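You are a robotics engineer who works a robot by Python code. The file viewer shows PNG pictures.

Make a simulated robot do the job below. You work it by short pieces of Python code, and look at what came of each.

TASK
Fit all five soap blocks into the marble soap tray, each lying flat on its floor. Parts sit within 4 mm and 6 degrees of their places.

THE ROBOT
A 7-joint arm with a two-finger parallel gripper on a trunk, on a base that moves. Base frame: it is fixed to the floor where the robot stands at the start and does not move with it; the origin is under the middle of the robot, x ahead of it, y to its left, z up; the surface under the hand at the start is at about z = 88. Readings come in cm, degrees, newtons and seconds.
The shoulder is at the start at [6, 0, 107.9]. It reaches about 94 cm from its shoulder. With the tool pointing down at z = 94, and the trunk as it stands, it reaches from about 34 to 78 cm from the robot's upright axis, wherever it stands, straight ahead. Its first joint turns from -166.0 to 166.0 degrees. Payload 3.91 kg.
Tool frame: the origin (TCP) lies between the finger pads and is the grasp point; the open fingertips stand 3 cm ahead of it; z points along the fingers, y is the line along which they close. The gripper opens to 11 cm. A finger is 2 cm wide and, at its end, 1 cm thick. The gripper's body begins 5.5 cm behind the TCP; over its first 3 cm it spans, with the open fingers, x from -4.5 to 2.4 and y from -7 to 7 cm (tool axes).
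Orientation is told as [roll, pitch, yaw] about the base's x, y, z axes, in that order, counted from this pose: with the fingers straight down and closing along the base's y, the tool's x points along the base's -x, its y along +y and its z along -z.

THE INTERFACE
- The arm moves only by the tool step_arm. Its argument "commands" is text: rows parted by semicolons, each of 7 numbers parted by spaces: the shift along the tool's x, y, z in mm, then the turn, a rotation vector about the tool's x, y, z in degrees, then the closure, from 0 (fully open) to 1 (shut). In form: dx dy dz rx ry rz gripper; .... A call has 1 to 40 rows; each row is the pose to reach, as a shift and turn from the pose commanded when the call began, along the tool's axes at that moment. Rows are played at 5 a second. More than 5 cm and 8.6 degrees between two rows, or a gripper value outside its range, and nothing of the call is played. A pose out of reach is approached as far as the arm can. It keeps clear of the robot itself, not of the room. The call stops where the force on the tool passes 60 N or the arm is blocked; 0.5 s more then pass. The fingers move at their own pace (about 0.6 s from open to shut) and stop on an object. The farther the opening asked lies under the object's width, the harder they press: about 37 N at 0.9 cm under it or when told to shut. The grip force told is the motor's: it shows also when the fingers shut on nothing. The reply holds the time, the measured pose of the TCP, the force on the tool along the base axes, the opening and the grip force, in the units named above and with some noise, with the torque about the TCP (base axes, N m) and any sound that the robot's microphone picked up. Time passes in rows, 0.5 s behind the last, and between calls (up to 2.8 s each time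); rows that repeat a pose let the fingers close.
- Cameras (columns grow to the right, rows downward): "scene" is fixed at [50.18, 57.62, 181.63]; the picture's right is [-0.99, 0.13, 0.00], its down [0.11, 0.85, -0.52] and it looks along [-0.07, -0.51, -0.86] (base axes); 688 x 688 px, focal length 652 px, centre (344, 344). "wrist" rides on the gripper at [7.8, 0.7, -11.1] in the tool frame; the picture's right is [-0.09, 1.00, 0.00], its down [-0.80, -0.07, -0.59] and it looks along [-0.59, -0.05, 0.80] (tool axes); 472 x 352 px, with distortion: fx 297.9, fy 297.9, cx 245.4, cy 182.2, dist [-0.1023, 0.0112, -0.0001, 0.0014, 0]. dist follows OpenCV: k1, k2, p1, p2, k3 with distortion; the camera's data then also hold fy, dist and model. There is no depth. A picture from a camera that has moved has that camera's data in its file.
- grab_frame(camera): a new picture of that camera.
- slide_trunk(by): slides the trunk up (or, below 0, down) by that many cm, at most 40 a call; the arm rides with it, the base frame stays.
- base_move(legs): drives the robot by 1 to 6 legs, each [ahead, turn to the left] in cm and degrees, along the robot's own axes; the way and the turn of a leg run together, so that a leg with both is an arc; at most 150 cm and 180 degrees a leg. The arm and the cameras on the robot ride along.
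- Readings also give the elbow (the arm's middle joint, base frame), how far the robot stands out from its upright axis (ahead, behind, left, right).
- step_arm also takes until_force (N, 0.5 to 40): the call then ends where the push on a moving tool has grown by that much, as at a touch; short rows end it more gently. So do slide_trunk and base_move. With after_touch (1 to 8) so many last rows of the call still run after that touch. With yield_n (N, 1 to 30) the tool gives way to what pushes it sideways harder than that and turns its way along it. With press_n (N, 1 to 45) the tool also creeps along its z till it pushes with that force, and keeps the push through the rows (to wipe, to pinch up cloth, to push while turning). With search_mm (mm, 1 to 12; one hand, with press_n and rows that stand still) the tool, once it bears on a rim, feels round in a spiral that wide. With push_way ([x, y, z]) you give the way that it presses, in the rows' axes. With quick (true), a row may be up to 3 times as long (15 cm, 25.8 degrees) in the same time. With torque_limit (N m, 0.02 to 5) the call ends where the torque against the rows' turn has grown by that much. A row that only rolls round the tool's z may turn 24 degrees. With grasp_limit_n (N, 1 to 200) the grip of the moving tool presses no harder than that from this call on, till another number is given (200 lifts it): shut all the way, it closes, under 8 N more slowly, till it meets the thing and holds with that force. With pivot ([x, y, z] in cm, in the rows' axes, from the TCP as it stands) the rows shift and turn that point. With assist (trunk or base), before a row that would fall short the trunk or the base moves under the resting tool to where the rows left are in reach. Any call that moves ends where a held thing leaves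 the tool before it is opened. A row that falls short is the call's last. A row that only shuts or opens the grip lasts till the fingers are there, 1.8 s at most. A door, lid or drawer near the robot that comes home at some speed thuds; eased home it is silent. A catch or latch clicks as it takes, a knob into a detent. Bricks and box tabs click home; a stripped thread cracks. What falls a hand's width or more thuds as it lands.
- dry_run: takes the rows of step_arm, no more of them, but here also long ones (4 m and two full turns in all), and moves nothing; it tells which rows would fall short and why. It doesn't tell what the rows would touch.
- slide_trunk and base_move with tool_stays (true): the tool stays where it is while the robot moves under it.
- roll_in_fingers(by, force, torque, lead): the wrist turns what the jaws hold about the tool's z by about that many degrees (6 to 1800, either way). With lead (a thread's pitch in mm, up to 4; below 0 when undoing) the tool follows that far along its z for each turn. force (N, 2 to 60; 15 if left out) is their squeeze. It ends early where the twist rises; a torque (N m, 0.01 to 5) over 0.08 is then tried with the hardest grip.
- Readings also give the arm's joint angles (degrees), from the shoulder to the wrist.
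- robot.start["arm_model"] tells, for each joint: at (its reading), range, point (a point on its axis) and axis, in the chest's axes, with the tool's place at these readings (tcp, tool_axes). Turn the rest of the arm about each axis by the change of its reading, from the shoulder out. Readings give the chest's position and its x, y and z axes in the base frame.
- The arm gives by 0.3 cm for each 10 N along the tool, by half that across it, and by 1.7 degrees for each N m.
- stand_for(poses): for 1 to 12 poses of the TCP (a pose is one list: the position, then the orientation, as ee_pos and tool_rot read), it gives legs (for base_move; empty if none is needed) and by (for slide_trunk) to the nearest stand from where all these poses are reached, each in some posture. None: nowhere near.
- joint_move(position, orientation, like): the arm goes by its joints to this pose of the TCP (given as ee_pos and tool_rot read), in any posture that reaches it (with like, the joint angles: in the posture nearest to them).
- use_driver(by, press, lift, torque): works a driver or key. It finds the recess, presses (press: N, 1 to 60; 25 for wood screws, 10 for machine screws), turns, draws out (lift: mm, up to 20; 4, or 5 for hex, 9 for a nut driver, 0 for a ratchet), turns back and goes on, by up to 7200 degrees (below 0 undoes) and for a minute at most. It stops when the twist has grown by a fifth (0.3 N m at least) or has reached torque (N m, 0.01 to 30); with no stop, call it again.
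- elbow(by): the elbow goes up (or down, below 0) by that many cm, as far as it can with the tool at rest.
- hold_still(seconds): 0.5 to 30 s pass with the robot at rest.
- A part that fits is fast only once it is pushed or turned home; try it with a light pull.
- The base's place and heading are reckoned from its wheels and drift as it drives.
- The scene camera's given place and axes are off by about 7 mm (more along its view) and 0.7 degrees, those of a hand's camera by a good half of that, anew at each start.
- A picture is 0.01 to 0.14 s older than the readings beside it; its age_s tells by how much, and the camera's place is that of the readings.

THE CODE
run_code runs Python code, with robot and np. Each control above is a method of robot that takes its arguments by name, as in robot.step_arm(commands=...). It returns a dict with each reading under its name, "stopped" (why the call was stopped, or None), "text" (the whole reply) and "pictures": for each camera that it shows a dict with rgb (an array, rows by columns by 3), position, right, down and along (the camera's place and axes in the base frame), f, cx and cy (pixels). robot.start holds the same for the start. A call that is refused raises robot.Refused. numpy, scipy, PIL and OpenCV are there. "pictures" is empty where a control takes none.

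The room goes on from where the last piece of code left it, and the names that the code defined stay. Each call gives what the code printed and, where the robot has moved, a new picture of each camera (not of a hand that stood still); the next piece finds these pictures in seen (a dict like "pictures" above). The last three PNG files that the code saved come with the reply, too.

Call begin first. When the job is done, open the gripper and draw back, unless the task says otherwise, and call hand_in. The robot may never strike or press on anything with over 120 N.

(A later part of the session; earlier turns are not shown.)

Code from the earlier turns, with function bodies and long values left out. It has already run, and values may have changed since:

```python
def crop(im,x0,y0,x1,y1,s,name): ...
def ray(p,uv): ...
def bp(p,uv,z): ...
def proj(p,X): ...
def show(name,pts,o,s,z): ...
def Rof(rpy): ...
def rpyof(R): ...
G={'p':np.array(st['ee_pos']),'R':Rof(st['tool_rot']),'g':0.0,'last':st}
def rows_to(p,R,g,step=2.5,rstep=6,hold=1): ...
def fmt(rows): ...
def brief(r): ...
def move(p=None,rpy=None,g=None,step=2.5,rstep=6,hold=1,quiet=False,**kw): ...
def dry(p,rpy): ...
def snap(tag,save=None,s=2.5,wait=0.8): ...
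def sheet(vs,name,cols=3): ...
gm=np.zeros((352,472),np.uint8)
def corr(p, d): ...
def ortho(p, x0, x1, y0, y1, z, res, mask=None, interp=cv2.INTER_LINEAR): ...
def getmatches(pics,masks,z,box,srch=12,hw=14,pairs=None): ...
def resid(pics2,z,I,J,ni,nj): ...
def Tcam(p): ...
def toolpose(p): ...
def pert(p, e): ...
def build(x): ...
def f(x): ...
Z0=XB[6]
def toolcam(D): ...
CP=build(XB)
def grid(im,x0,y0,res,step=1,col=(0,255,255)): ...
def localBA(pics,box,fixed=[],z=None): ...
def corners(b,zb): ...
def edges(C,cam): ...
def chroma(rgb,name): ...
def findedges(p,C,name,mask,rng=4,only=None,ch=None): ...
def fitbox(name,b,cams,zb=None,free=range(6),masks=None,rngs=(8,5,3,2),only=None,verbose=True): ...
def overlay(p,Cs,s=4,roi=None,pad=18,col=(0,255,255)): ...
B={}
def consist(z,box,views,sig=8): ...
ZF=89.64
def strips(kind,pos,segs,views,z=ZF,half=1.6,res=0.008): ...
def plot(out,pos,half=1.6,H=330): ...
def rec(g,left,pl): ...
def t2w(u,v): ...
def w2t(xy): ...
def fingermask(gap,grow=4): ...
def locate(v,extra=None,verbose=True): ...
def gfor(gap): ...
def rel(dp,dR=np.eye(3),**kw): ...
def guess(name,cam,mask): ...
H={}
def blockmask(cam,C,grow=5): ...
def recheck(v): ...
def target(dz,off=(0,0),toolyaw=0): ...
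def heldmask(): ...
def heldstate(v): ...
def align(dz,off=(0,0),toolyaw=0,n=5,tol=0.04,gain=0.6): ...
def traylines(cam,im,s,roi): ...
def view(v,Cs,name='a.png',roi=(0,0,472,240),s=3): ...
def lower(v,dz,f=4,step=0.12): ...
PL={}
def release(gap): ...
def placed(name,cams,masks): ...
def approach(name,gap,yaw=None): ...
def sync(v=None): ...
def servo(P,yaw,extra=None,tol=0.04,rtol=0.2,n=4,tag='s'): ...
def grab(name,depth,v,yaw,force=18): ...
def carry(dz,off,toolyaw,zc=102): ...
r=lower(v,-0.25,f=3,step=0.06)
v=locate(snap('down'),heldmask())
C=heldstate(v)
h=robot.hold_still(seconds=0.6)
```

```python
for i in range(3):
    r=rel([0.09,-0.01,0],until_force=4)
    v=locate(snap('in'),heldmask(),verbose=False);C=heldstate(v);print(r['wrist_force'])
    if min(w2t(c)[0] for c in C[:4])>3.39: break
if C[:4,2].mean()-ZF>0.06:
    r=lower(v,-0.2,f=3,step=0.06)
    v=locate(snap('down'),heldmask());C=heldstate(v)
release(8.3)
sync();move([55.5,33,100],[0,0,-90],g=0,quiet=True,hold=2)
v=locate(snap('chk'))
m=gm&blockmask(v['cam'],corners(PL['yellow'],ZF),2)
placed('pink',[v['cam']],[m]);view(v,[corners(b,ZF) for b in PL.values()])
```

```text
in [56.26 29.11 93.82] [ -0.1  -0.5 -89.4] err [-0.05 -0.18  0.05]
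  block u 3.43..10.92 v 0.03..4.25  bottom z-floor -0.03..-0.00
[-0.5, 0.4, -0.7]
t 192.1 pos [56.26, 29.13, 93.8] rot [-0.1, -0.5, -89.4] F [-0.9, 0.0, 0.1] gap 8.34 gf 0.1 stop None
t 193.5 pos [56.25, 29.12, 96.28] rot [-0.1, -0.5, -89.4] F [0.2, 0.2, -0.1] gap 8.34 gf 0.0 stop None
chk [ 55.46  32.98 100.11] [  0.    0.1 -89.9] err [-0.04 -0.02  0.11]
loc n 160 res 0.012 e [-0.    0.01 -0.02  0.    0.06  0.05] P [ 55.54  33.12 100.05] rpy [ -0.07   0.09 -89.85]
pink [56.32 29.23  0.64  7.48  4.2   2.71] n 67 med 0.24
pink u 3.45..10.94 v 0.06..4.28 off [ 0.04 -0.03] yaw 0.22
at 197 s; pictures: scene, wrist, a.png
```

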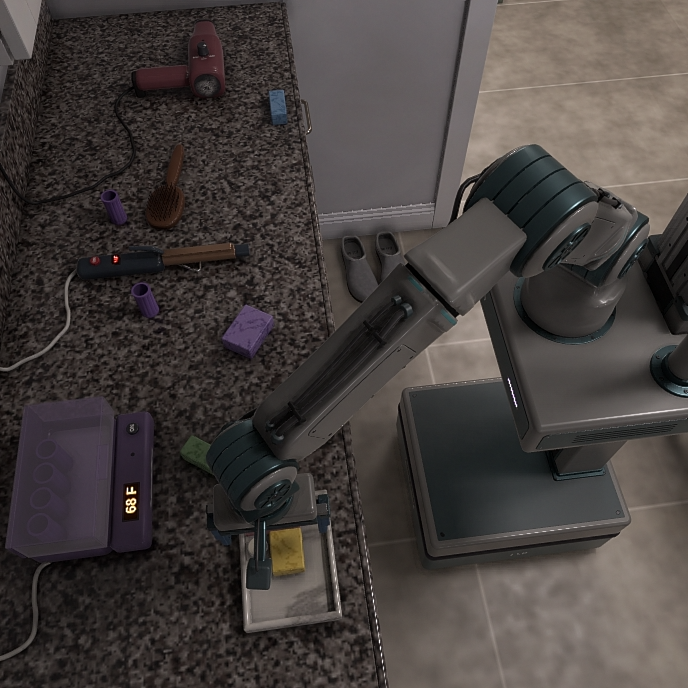

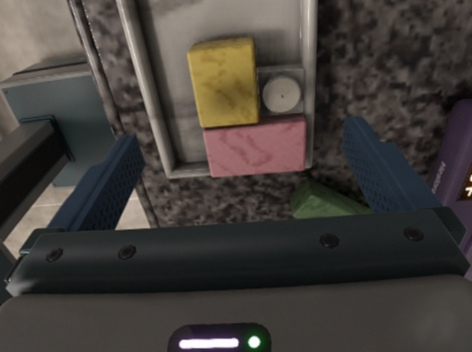

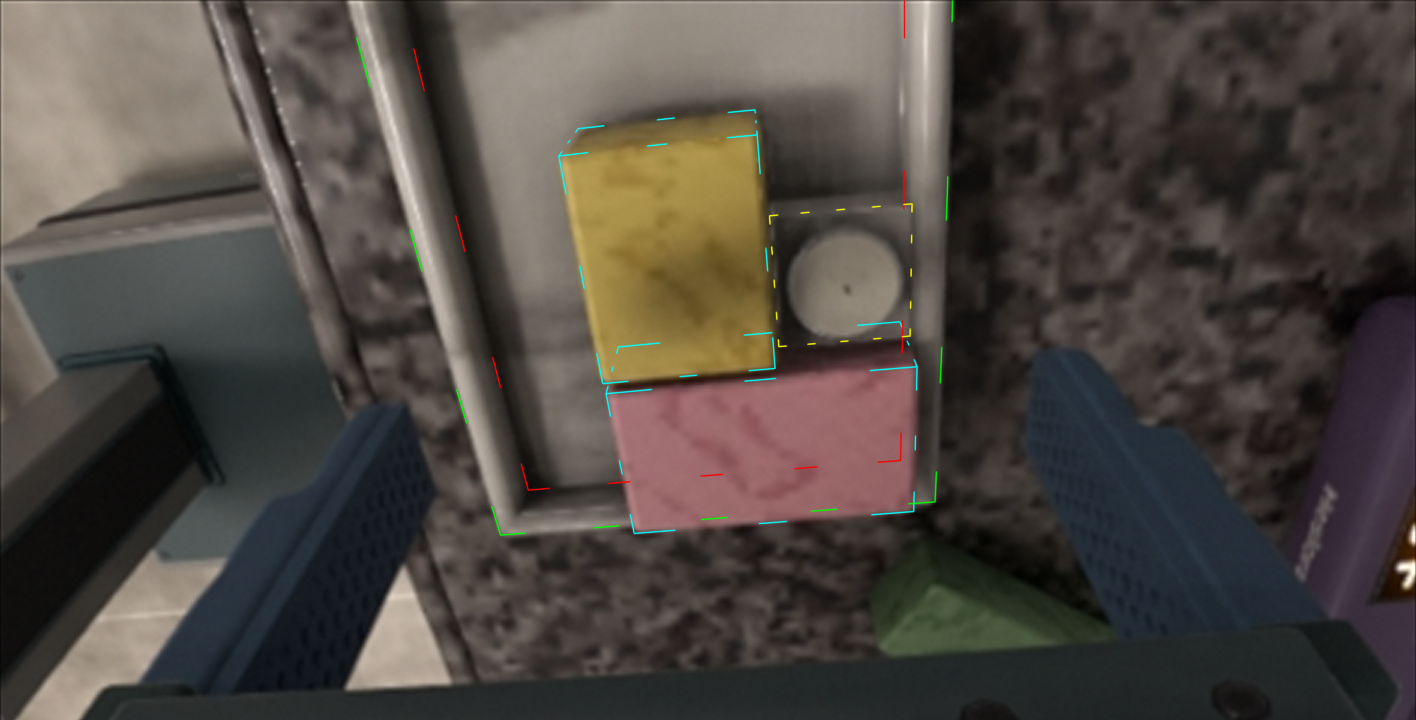

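```python
print('roller set front foot',bp(CP[11],[(200,194),(350,186)],Z0))
print(bp(CP[9],[(300,210),(385,85)],Z0))
move([G['p'][0],G['p'][1],104],quiet=True)
move([60,25,104],[0,0,-15],quiet=True,rstep=7);sync()
v,yaw=approach('green',11)
```

```text
roller set front foot [[73.79 13.91 88.42]
 [74.1  28.97 88.42]]
[[74.42 11.11 88.42]
 [73.62 26.93 88.42]]
app [64.12 19.97 94.63] [ 0.2  0.1 55.4] err [-0.05  0.37 -0.27]
loc n 103 res 0.016 e [ 0.   -0.01 -0.01  0.05 -0.12 -0.02] P [64.26 19.88 94.68] rpy [ 0.11  0.08 55.35]
green [ 64.18  19.62 145.31   9.67   3.07   2.74] n 161 med 0.32
moved by [ 0.01  0.02 -0.07]
at 206 s; pictures: scene, wrist, a.png
```

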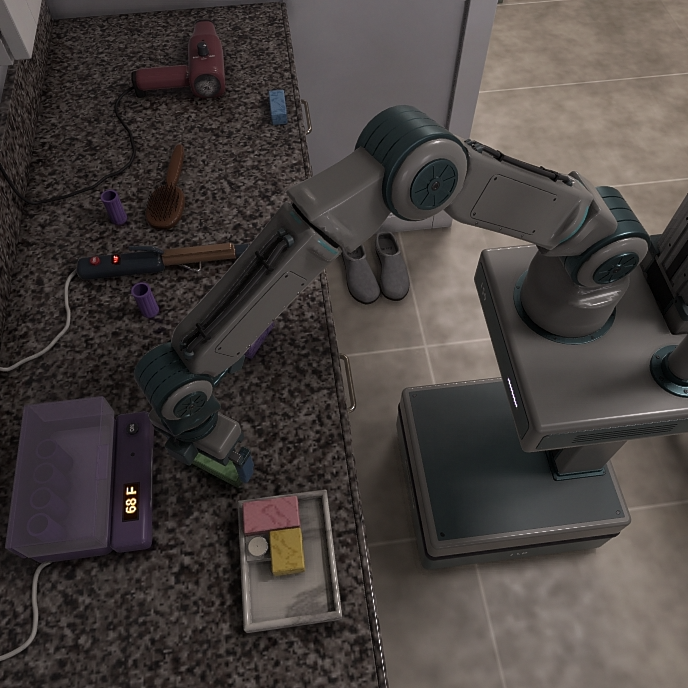

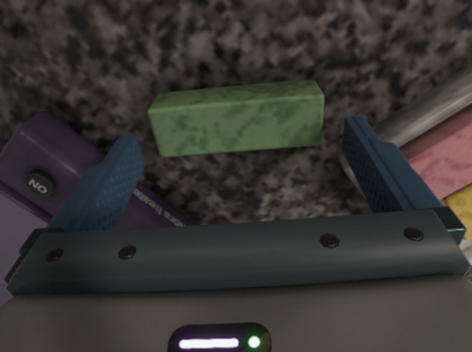

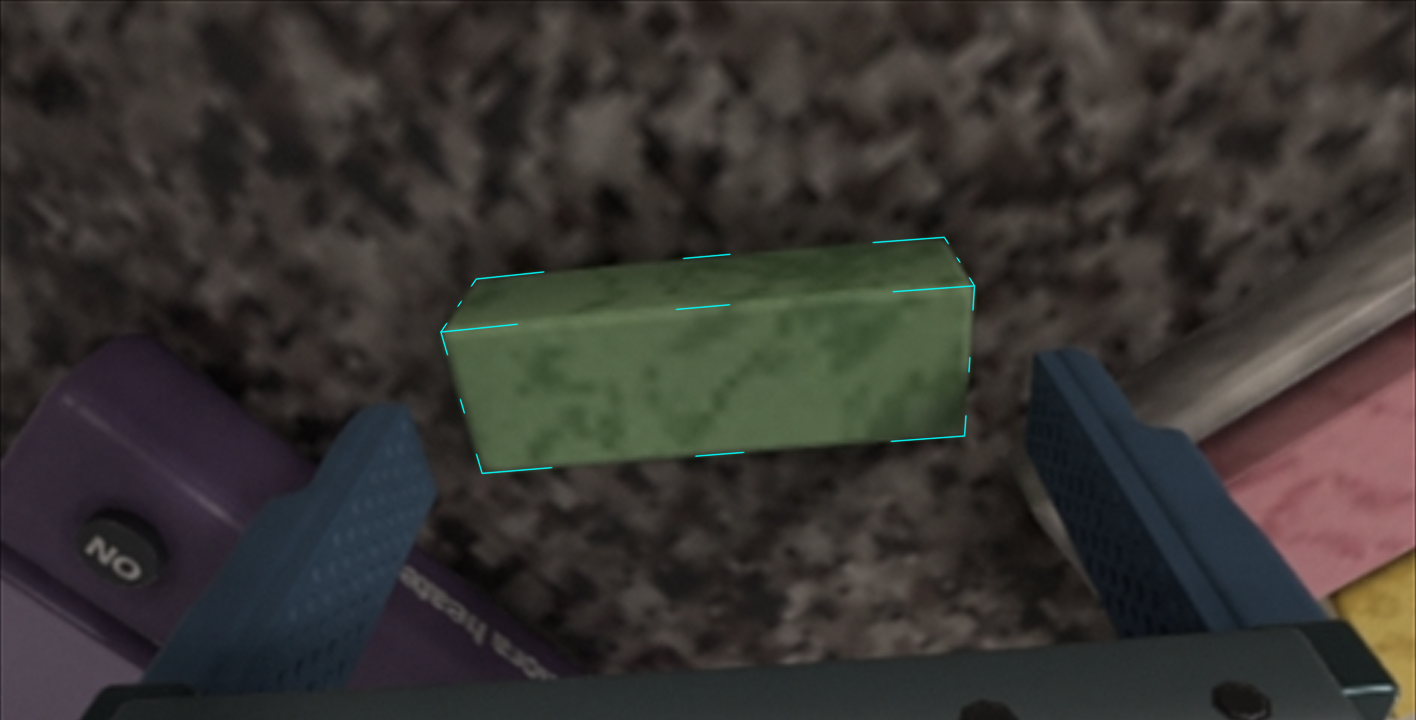

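```python
b=B['green'];rel([b[0]-v['P'][0],b[1]-v['P'][1],0]);v=locate(snap('app'))
v=grab('green',1.1,v,yaw)
```

```text
app [64.12 19.49 94.8 ] [ 0.1  0.1 55.3] err [ 0.02  0.15 -0.1 ]
loc n 109 res 0.013 e [ 0.   -0.01  0.04  0.05 -0.1  -0.01] P [64.26 19.57 94.77] rpy [ 0.04  0.08 55.29]
s [64.22 19.66 92.79] [ 0.1  0.1 55.3] err [0.2  0.27 0.04]
loc n 53 res 0.011 e [-0.01  0.   -0.02 -0.06 -0.11 -0.08] P [64.35 19.6  92.67] rpy [ 0.12  0.05 55.34]
s [64.15 19.61 92.71] [ 0.1  0.1 55.3] err [ 0.22  0.21 -0.01]
loc n 57 res 0.010 e [ 0.    0.01 -0.02 -0.12  0.03 -0.02] P [64.24 19.52 92.66] rpy [ 0.05  0.03 55.33]
s [64.11 19.63 92.73] [ 0.1  0.1 55.3] err [0.21 0.18 0.03]
loc n 70 res 0.010 e [-0.   -0.02 -0.01  0.21 -0.01 -0.15] P [64.11 19.57 92.6 ] rpy [ 0.11  0.16 55.36]
t 215.0 pos [64.14, 19.66, 92.71] rot [0.1, 0.1, 55.3] F [-0.4, 0.5, 0.3] gap 9.76 gf 18.4 stop None
grip [64.14 19.66 92.71] [ 0.1  0.1 55.3] err [0.24 0.21 0.01]
loc n 69 res 0.009 e [-0.   -0.02 -0.02  0.21 -0.   -0.14] P [64.14 19.6  92.58] rpy [ 0.12  0.18 55.35]
green [ 64.12  19.68 145.41   9.67   3.07   2.74] n 144 med 0.5
in tool: centre [-0.06  0.05  2.79] yaw diff 0.0626338937592692 tip above bottom 1.5794055763556258
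t 217.4 pos [63.91, 19.64, 98.71] rot [0.1, 0.1, 55.3] F [-0.3, -0.7, 0.3] gap 9.76 gf 18.2 stop None
lift [63.9  19.64 98.69] [ 0.1  0.1 55.3] err [-0.24  0.04  0.11]
green [ 64.13  19.67 145.43   9.67   3.07   2.74] n 144 med 0.49
shift in hand [ 0.   -0.01  0.02]
at 218 s; pictures: scene, wrist, a.png
```

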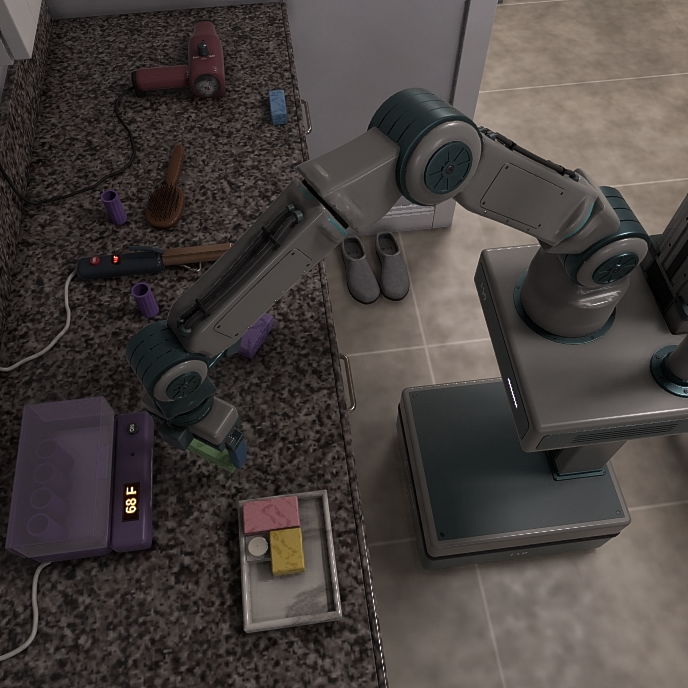

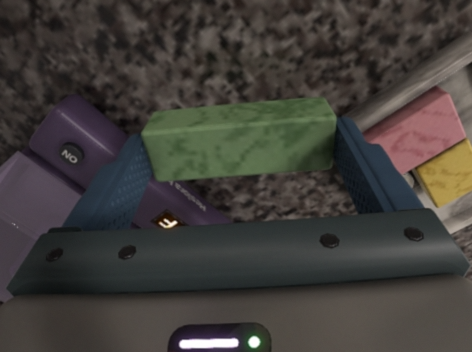

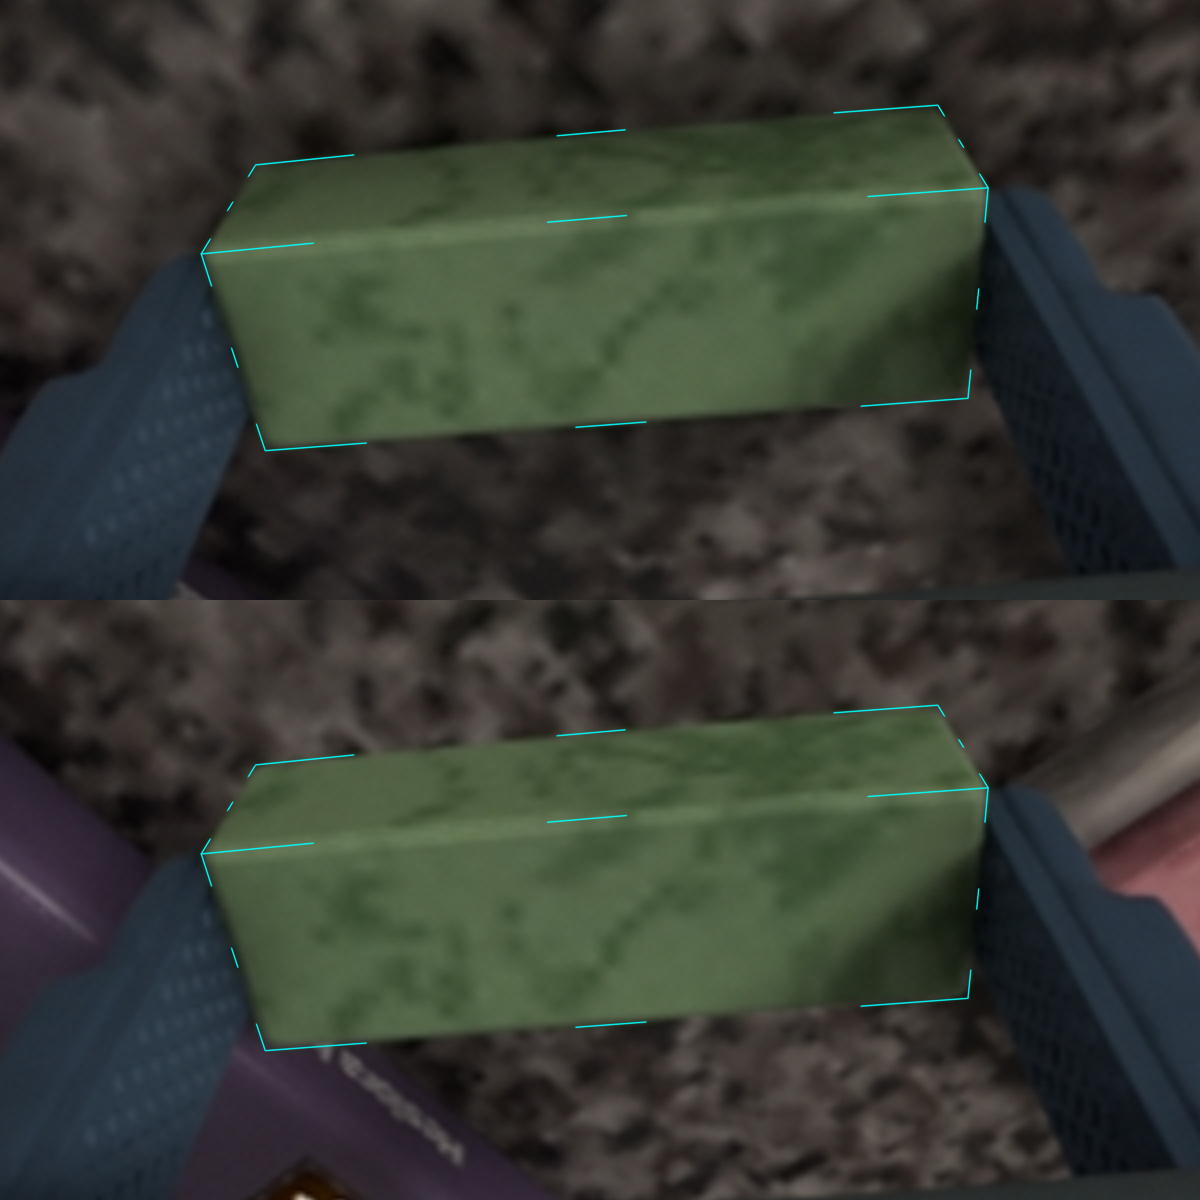

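```python
v=carry(3.3,(0.0,0.08),0,zc=101)
```

```text
al [50.55 32.02 97.13] [-0.1  0.3  0.2] err [-0.15  0.03  0.03]
  block u 0.03..3.15 v 0.09..9.77  bottom z-floor 3.29..3.34
  err [-0.06 -0.1   0.01] [-0.27  0.1  -0.23]
al [50.71 31.96 97.23] [-0.2  0.3  0.2] err [-0.03 -0.09  0.13]
  block u 0.14..3.25 v 0.09..9.77  bottom z-floor 3.34..3.38
  err [ 0.05 -0.1   0.06] [-0.25  0.09 -0.21]
al [50.71 31.96 97.23] [-0.2  0.3  0.2] err [-0.   -0.15  0.13]
  block u 0.14..3.25 v 0.09..9.77  bottom z-floor 3.34..3.38
  err [ 0.05 -0.1   0.06] [-0.25  0.09 -0.21]
al [50.71 32.04 97.13] [-0.2  0.2  0.6] err [ 0.03 -0.13  0.03]
  block u 0.14..3.27 v 0.09..9.78  bottom z-floor 3.29..3.33
  err [ 0.05 -0.09  0.01] [-0.21  0.04  0.32]
al [50.64 32.11 97.16] [-0.2  0.2  0.6] err [-0.01 -0.11  0.06]
  block u 0.08..3.20 v 0.25..9.93  bottom z-floor 3.33..3.39
  err [-0.01  0.06  0.06] [-0.3   0.08  0.26]
green [ 64.15  19.66 145.43   9.67   3.07   2.74] n 144 med 0.66
shift in hand [ 0.02 -0.02  0.02]
  block u 0.08..3.20 v 0.25..9.93  bottom z-floor 3.33..3.39
at 230 s; pictures: scene, wrist, a.png
```

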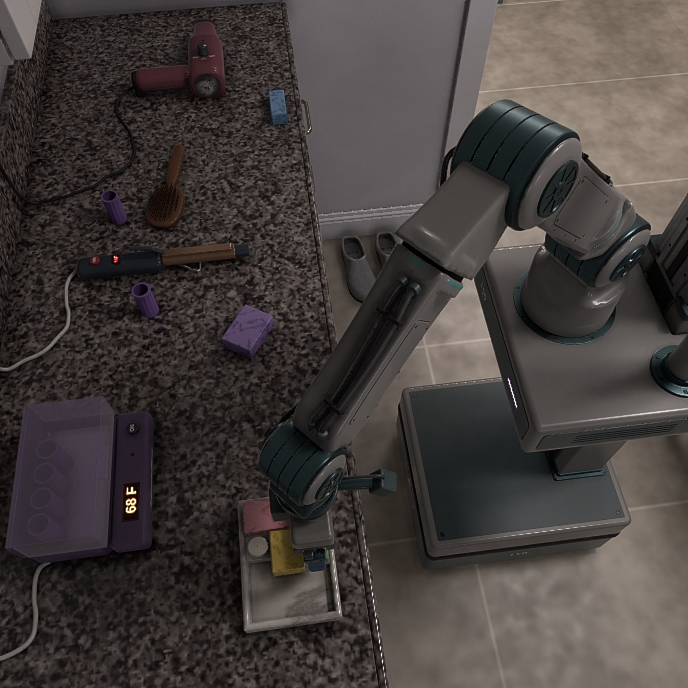

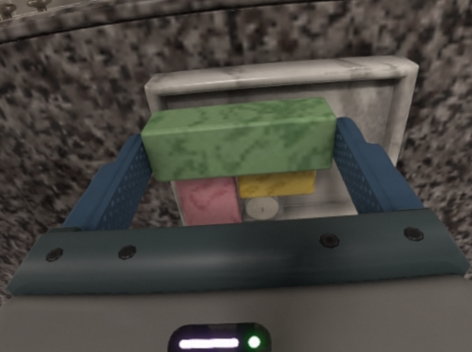

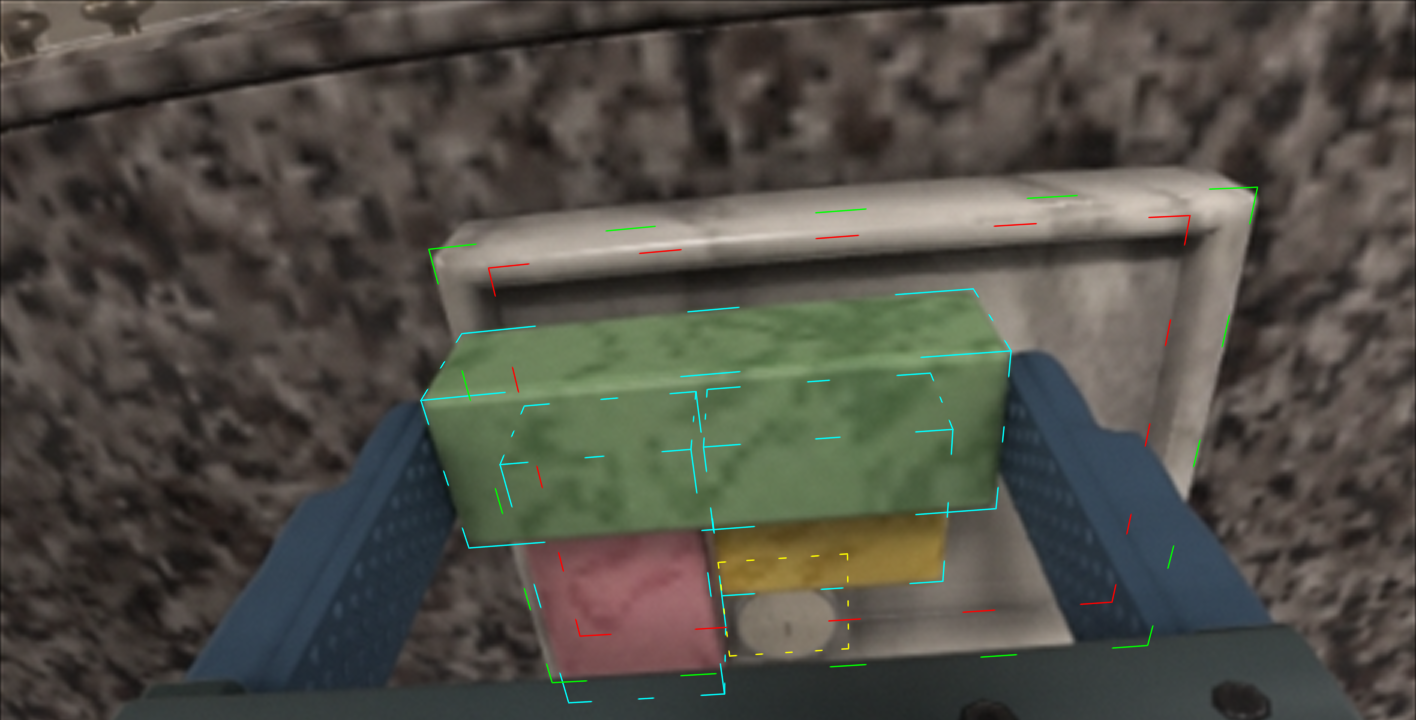

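```python
r=lower(v,1.5,step=0.1)
if r['stopped']: v=locate(snap('in'),heldmask())
else:
    v=align(1.5,(0.05,0.08),0,n=5,tol=0.06,gain=0.45)
    r=lower(v,0.45,step=0.08)
    v=locate(snap('in'),heldmask())
recheck(v);view(v,[heldstate(v)]+[corners(b,ZF) for b in PL.values()])
```

```text
t 234.3 pos [50.71, 32.08, 95.48] rot [-0.2, 0.2, 0.6] F [-0.6, 0.3, -1.2] gap 9.76 gf 18.2 stop None
al [50.71 32.08 95.49] [-0.2  0.2  0.6] err [ 0.06 -0.14  0.25]
  block u 0.12..3.25 v 0.26..9.95  bottom z-floor 1.51..1.57
  err [-0.02  0.08  0.04] [-0.3   0.07  0.3 ]
al [50.72 32.1  95.44] [-0.2  0.1  0.1] err [ 0.06 -0.09  0.2 ]
  block u 0.14..3.25 v 0.29..9.97  bottom z-floor 1.49..1.54
  err [-0.    0.1   0.01] [-0.29  0.12 -0.22]
al [50.72 32.1  95.44] [-0.2  0.1  0.1] err [ 0.06 -0.05  0.2 ]
  block u 0.14..3.25 v 0.29..9.97  bottom z-floor 1.49..1.54
  err [-0.01  0.1   0.01] [-0.29  0.12 -0.22]
al [50.83 31.97 95.26] [-0.2  0.1  0.1] err [ 0.17 -0.13  0.02]
  block u 0.13..3.24 v 0.21..9.89  bottom z-floor 1.43..1.48
  err [-0.02  0.02 -0.04] [-0.28  0.01 -0.2 ]
t 242.0 pos [50.59, 32.08, 94.53] rot [-0.2, 0.1, 0.1] F [-0.7, -0.2, -0.3] gap 9.76 gf 18.2 stop None
in [50.59 32.07 94.55] [-0.2  0.1  0.1] err [-0.07 -0.03  0.32]
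loc n 61 res 0.018 e [ 0.02  0.    0.04  0.07  0.   -0.06] P [50.72 32.01 94.38] rpy [-0.21  0.24  0.08]
green [ 64.17  19.73 145.12   9.67   3.07   2.74] n 113 med 0.82
shift in hand [ 0.04  0.05 -0.29]
  block u 0.10..3.22 v 0.18..9.87  bottom z-floor 0.55..0.61
at 243 s; pictures: scene, wrist, a.png
```

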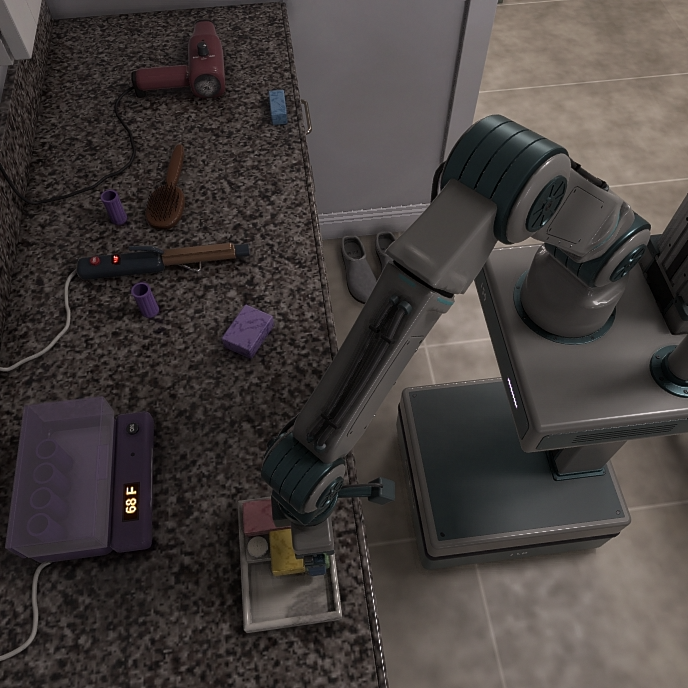

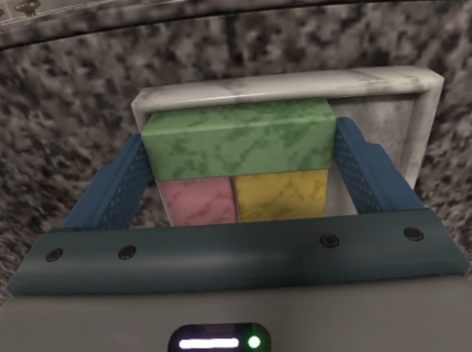

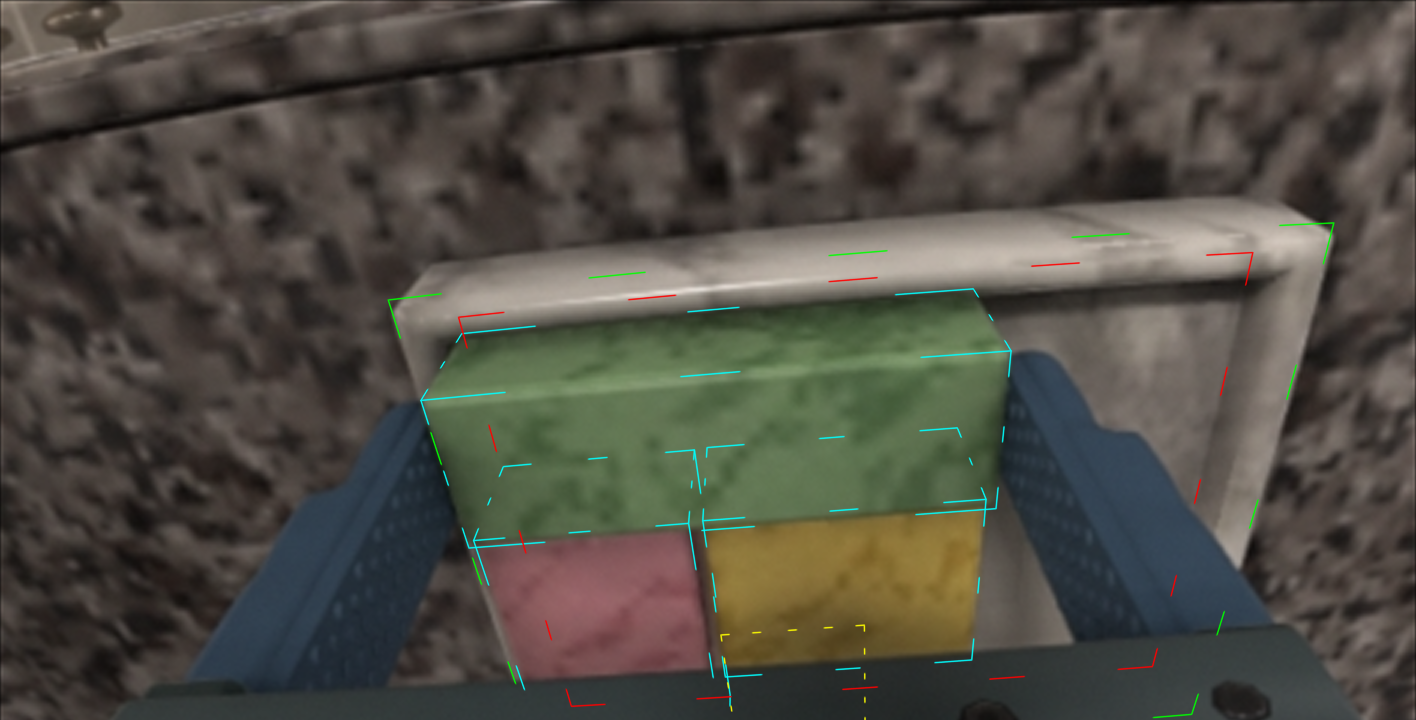

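```python
rel([0,-0.06,0],until_force=4)
v=locate(snap('in'),heldmask(),verbose=False);heldstate(v)
r=lower(v,-0.25,f=3,step=0.06)
v=locate(snap('down'),heldmask());C=heldstate(v)
for i in range(3):
    if min(w2t(c)[1] for c in C[:4])<0.125 or C[:4,2].mean()-ZF>0.1: break
    r=rel([0,-0.06,0],until_force=4)
    v=locate(snap('in'),heldmask(),verbose=False);C=heldstate(v);print(r['wrist_force'])
h=robot.hold_still(seconds=0.6);print(h['wrist_force'],h['torque'])
view(v,[C]+[corners(b,ZF) for b in PL.values()])
```

```text
in [50.59 31.89 94.39] [-0.2  0.1  0.1] err [-0.07 -0.15  0.16]
  block u 0.11..3.23 v 0.13..9.81  bottom z-floor 0.56..0.62
!! clock: 247.6
ee_pos: [50.7, 31.9, 93.84]
tool_rot: [-0.1, 0.1, 0.1]
wrist_force: [-0.7, 0.4, 0.5]
torque: [0.08, 0.02, 0.02]
finger_gap: 9.76
gripper_force: 18.4
joint angles: [-29.5, 39.0, 8.6, 94.1, -7.2, 47.7, 40.9]
elbow: [28.8, 13.8, 135.1]
joints allow a turn about the tool's z of: [180.0, -250.0]
trunk travel left (down, up): [-52.5, 8.5]
robot x, y, heading: [-0.64, 0.13, -0.0]
stands out: [56.7, 25.0, 38.3, 25.8]
chest position: [0.05, 0.02, 107.9]
chest axes: [[1.0, -0.0001, 0.0], [0.0001, 1.0, -0.0001], [0.0, 0.0001, 1.0]]
stopped in row 13: the force on the tool changed by as much as was asked; the commanded pose now lies on the row's line, as far along as the tool got
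t 247.6 pos [50.7, 31.9, 93.84] rot [-0.1, 0.1, 0.1] F [-0.7, 0.4, 0.5] gap 9.76 gf 18.4 stop stopped in row 13: the force on the tool changed by as much as was asked; the commanded pose now lies on the row's line, as far along as the tool got
down [50.69 31.89 93.83] [0.  0.1 0.2] err [-0.01 -0.01 -0.01]
code7:18: RuntimeWarning: overflow encountered in cast
  uv=proj(p,P).astype(np.float32)
loc n 50 res 0.010 e [ 0.03  0.   -0.01  0.04  0.07 -0.07] P [50.67 31.88 93.79] rpy [-0.04  0.14  0.24]
  block u 0.08..3.17 v 0.07..9.75  bottom z-floor -0.03..0.00
[0.5, 1.7, 1.1] [0.12, -0.02, 0.05]
at 249 s; pictures: scene, wrist, a.png
```

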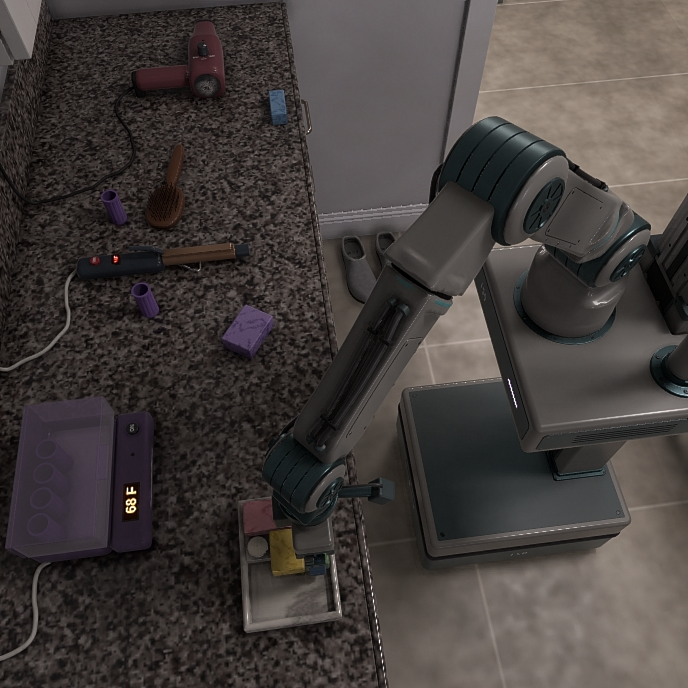

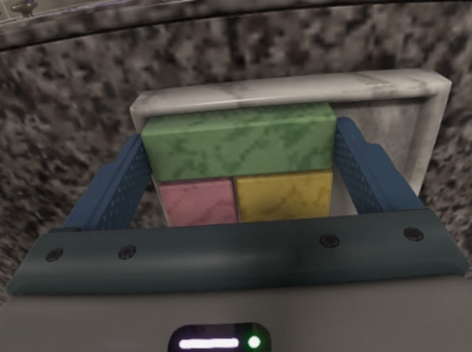

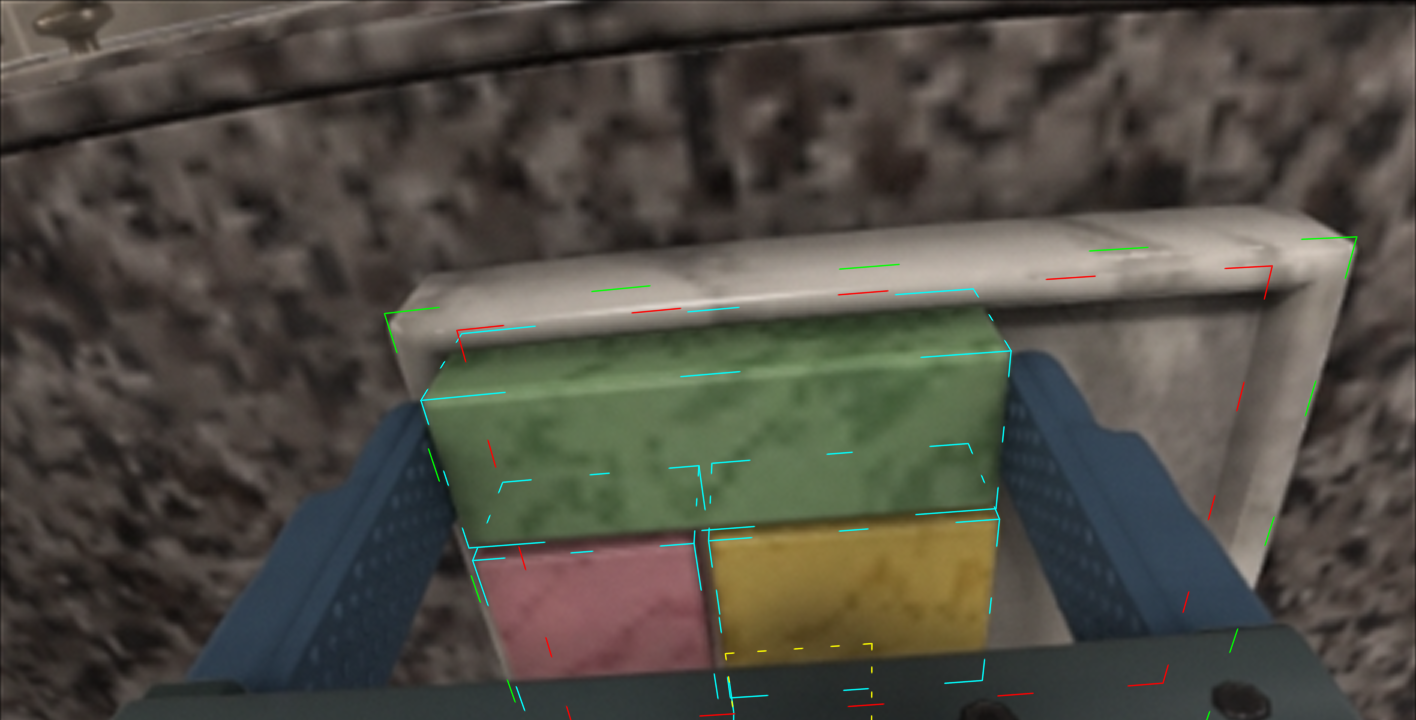

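```python
release(10.5)
sync();move([52.5,34,100],[0,0,0],g=0,quiet=True,hold=2)
v=locate(snap('chk'))
placed('green',[v['cam']],[gm]);view(v,[corners(b,ZF) for b in PL.values()],'b.png')
move([G['p'][0],G['p'][1],103],quiet=True)
v,yaw=approach('purple',9.2)
```

```text
t 250.1 pos [50.6, 31.88, 93.8] rot [0.0, 0.1, 0.2] F [0.0, 0.5, -0.4] gap 10.53 gf 0.1 stop None
t 251.5 pos [50.59, 32.1, 96.31] rot [0.0, 0.1, 0.2] F [0.4, -0.3, 0.2] gap 10.53 gf 0.1 stop None
chk [ 52.59  33.9  100.05] [0.  0.2 0.2] err [ 0.09 -0.1   0.05]
loc n 180 res 0.007 e [-0.    0.   -0.   -0.03  0.    0.  ] P [ 52.59  33.88 100.07] rpy [-0.    0.12  0.19]
green [50.77 31.94 90.33  9.67  3.07  2.74] n 136 med 1.41
green u 0.12..3.21 v 0.08..9.76 off [ 0.01 -0.03] yaw -0.09
app [58.53 -2.46 95.18] [  0.    0.  -33.5] err [ 0.33 -0.11  0.28]
loc n 85 res 0.010 e [ 0.02  0.02 -0.01 -0.09  0.02  0.06] P [58.36 -2.44 94.98] rpy [ -0.1    0.04 -33.44]
purple [58.21 -2.35 56.34  7.52  5.3   2.69] n 156 med 0.2
moved by [ 0.02 -0.   -0.07]
at 261 s; pictures: scene, wrist, b.png, a.png
```

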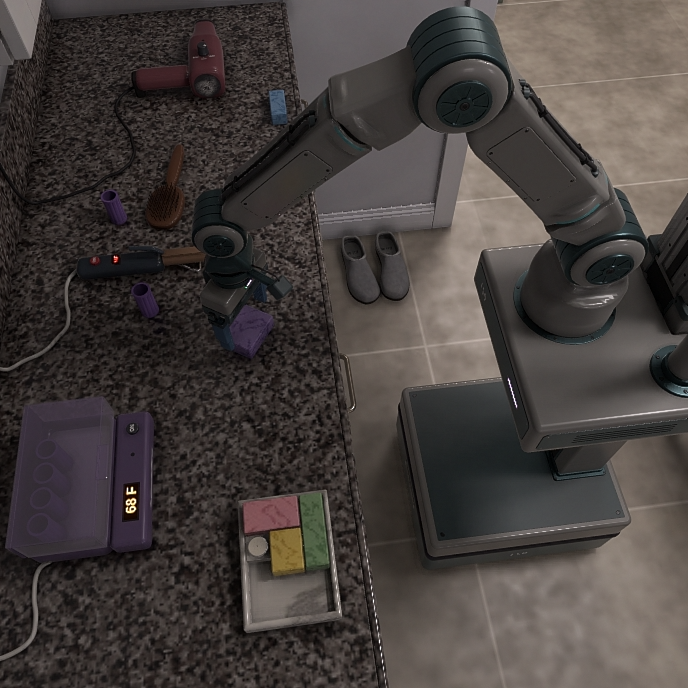

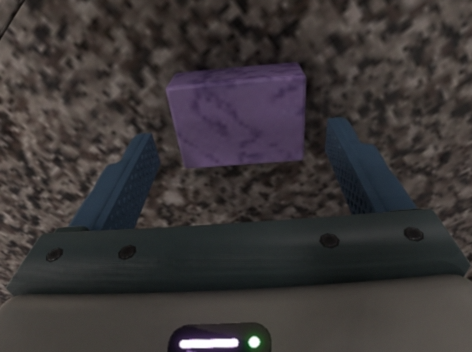

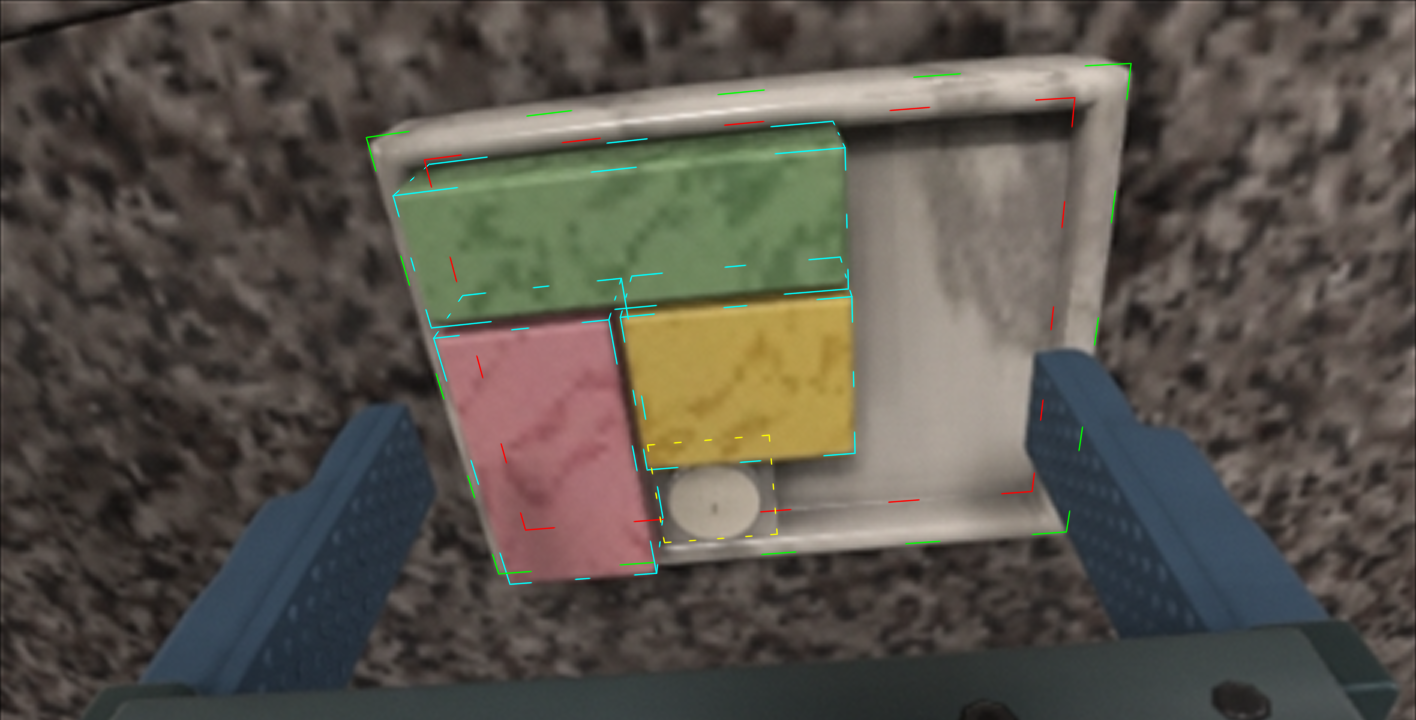

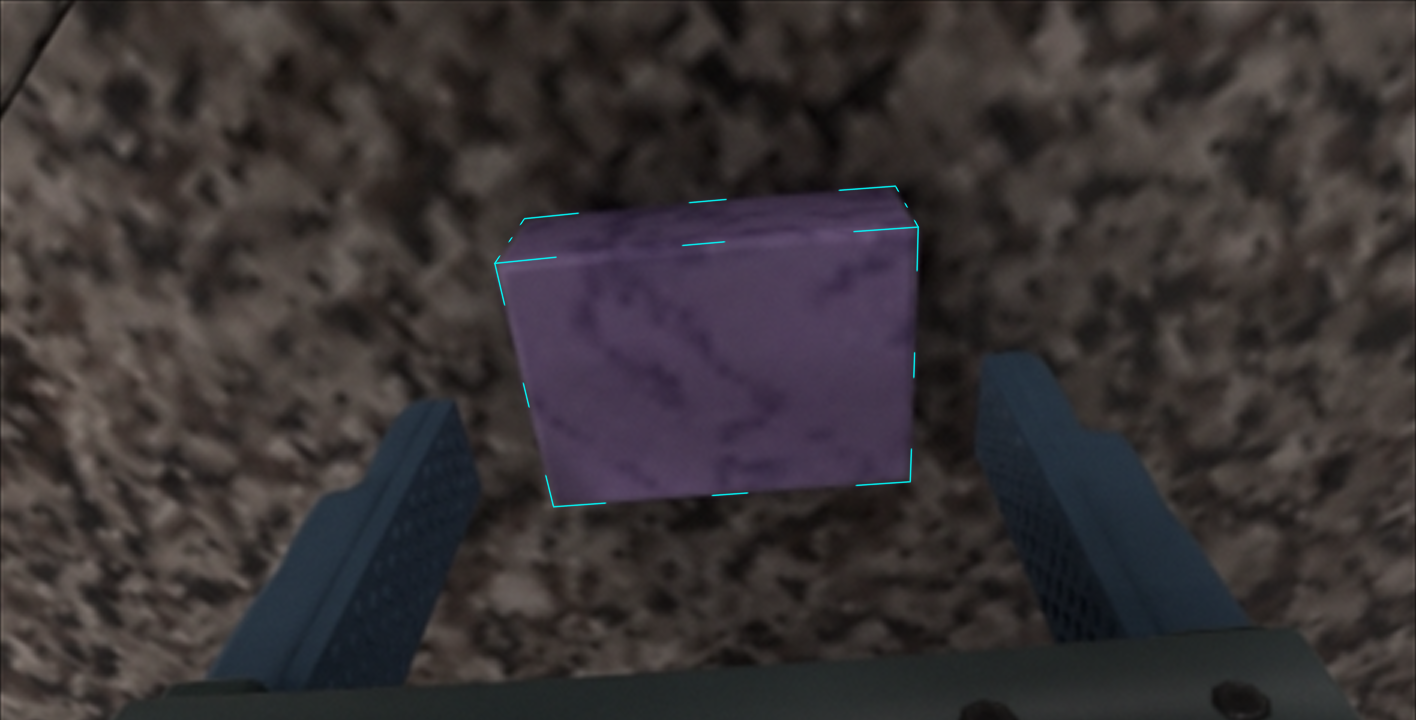

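```python
v=grab('purple',1.1,v,yaw)
import shutil;shutil.copy('a.png','b.png')
v=carry(3.3,(0.08,0.0),-90,zc=101)
```

```text
s [58.16 -2.29 92.61] [  0.    0.  -33.5] err [ 0.11 -0.04  0.07]
loc n 62 res 0.011 e [ 0.02 -0.   -0.06 -0.04 -0.04 -0.01] P [58.29 -2.31 92.55] rpy [ -0.04   0.13 -33.41]
t 265.8 pos [58.18, -2.28, 92.59] rot [0.0, 0.1, -33.5] F [0.7, 0.4, 0.8] gap 7.53 gf 17.6 stop None
grip [58.18 -2.28 92.59] [  0.    0.1 -33.5] err [ 0.13 -0.03  0.05]
loc n 70 res 0.010 e [ 0.02 -0.   -0.06 -0.04 -0.04 -0.01] P [58.31 -2.3  92.53] rpy [ -0.     0.16 -33.41]
purple [58.29 -2.23 56.63  7.52  5.3   2.69] n 128 med 0.23
in tool: centre [0.05 0.04 2.77] yaw diff 0.04062511182066686 tip above bottom 1.5293988031558285
t 268.1 pos [58.3, -2.19, 98.53] rot [0.0, 0.1, -33.5] F [0.7, -0.7, -1.8] gap 7.53 gf 18.1 stop None
lift [58.29 -2.18 98.51] [  0.    0.  -33.5] err [-0.02  0.12 -0.02]
purple [58.29 -2.24 56.69  7.52  5.3   2.69] n 128 med 0.25
shift in hand [-0.   -0.    0.07]
al [52.81 39.63 97.12] [  0.1   0.3 -89.6] err [-0.13  0.    0.07]
  block u 0.07..7.59 v 10.10..15.40  bottom z-floor 3.30..3.33
  err [-0.1   0.1   0.01] [ 0.21 -0.09  0.03]
al [52.84 39.55 97.13] [  0.    0.3 -89.6] err [-0.16 -0.02  0.08]
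  block u 0.07..7.59 v 9.94..15.25  bottom z-floor 3.26..3.28
  err [-0.1  -0.06 -0.03] [ 0.16 -0.06  0.05]
al [52.81 39.6  97.  ] [  0.    0.3 -89.6] err [-0.25 -0.01 -0.05]
  block u 0.10..7.62 v 10.08..15.39  bottom z-floor 3.20..3.21
  err [-0.07  0.08 -0.1 ] [ 0.05 -0.05  0.03]
al [52.91 39.6  97.06] [  0.    0.3 -89.6] err [-0.19  0.04  0.01]
  block u 0.21..7.74 v 10.02..15.33  bottom z-floor 3.25..3.27
  err [ 0.05  0.03 -0.04] [ 0.1  -0.09 -0.05]
al [52.82 39.52 97.14] [  0.    0.3 -89.6] err [-0.26 -0.02  0.09]
  block u 0.12..7.64 v 9.96..15.26  bottom z-floor 3.29..3.31
  err [-0.05 -0.04 -0.  ] [ 0.1  -0.08 -0.01]
purple [58.29 -2.25 56.59  7.52  5.3   2.69] n 128 med 0.22
shift in hand [-0.01 -0.01 -0.04]
  block u 0.12..7.64 v 9.96..15.26  bottom z-floor 3.29..3.31
at 283 s; pictures: scene, wrist, b.png, a.png
```

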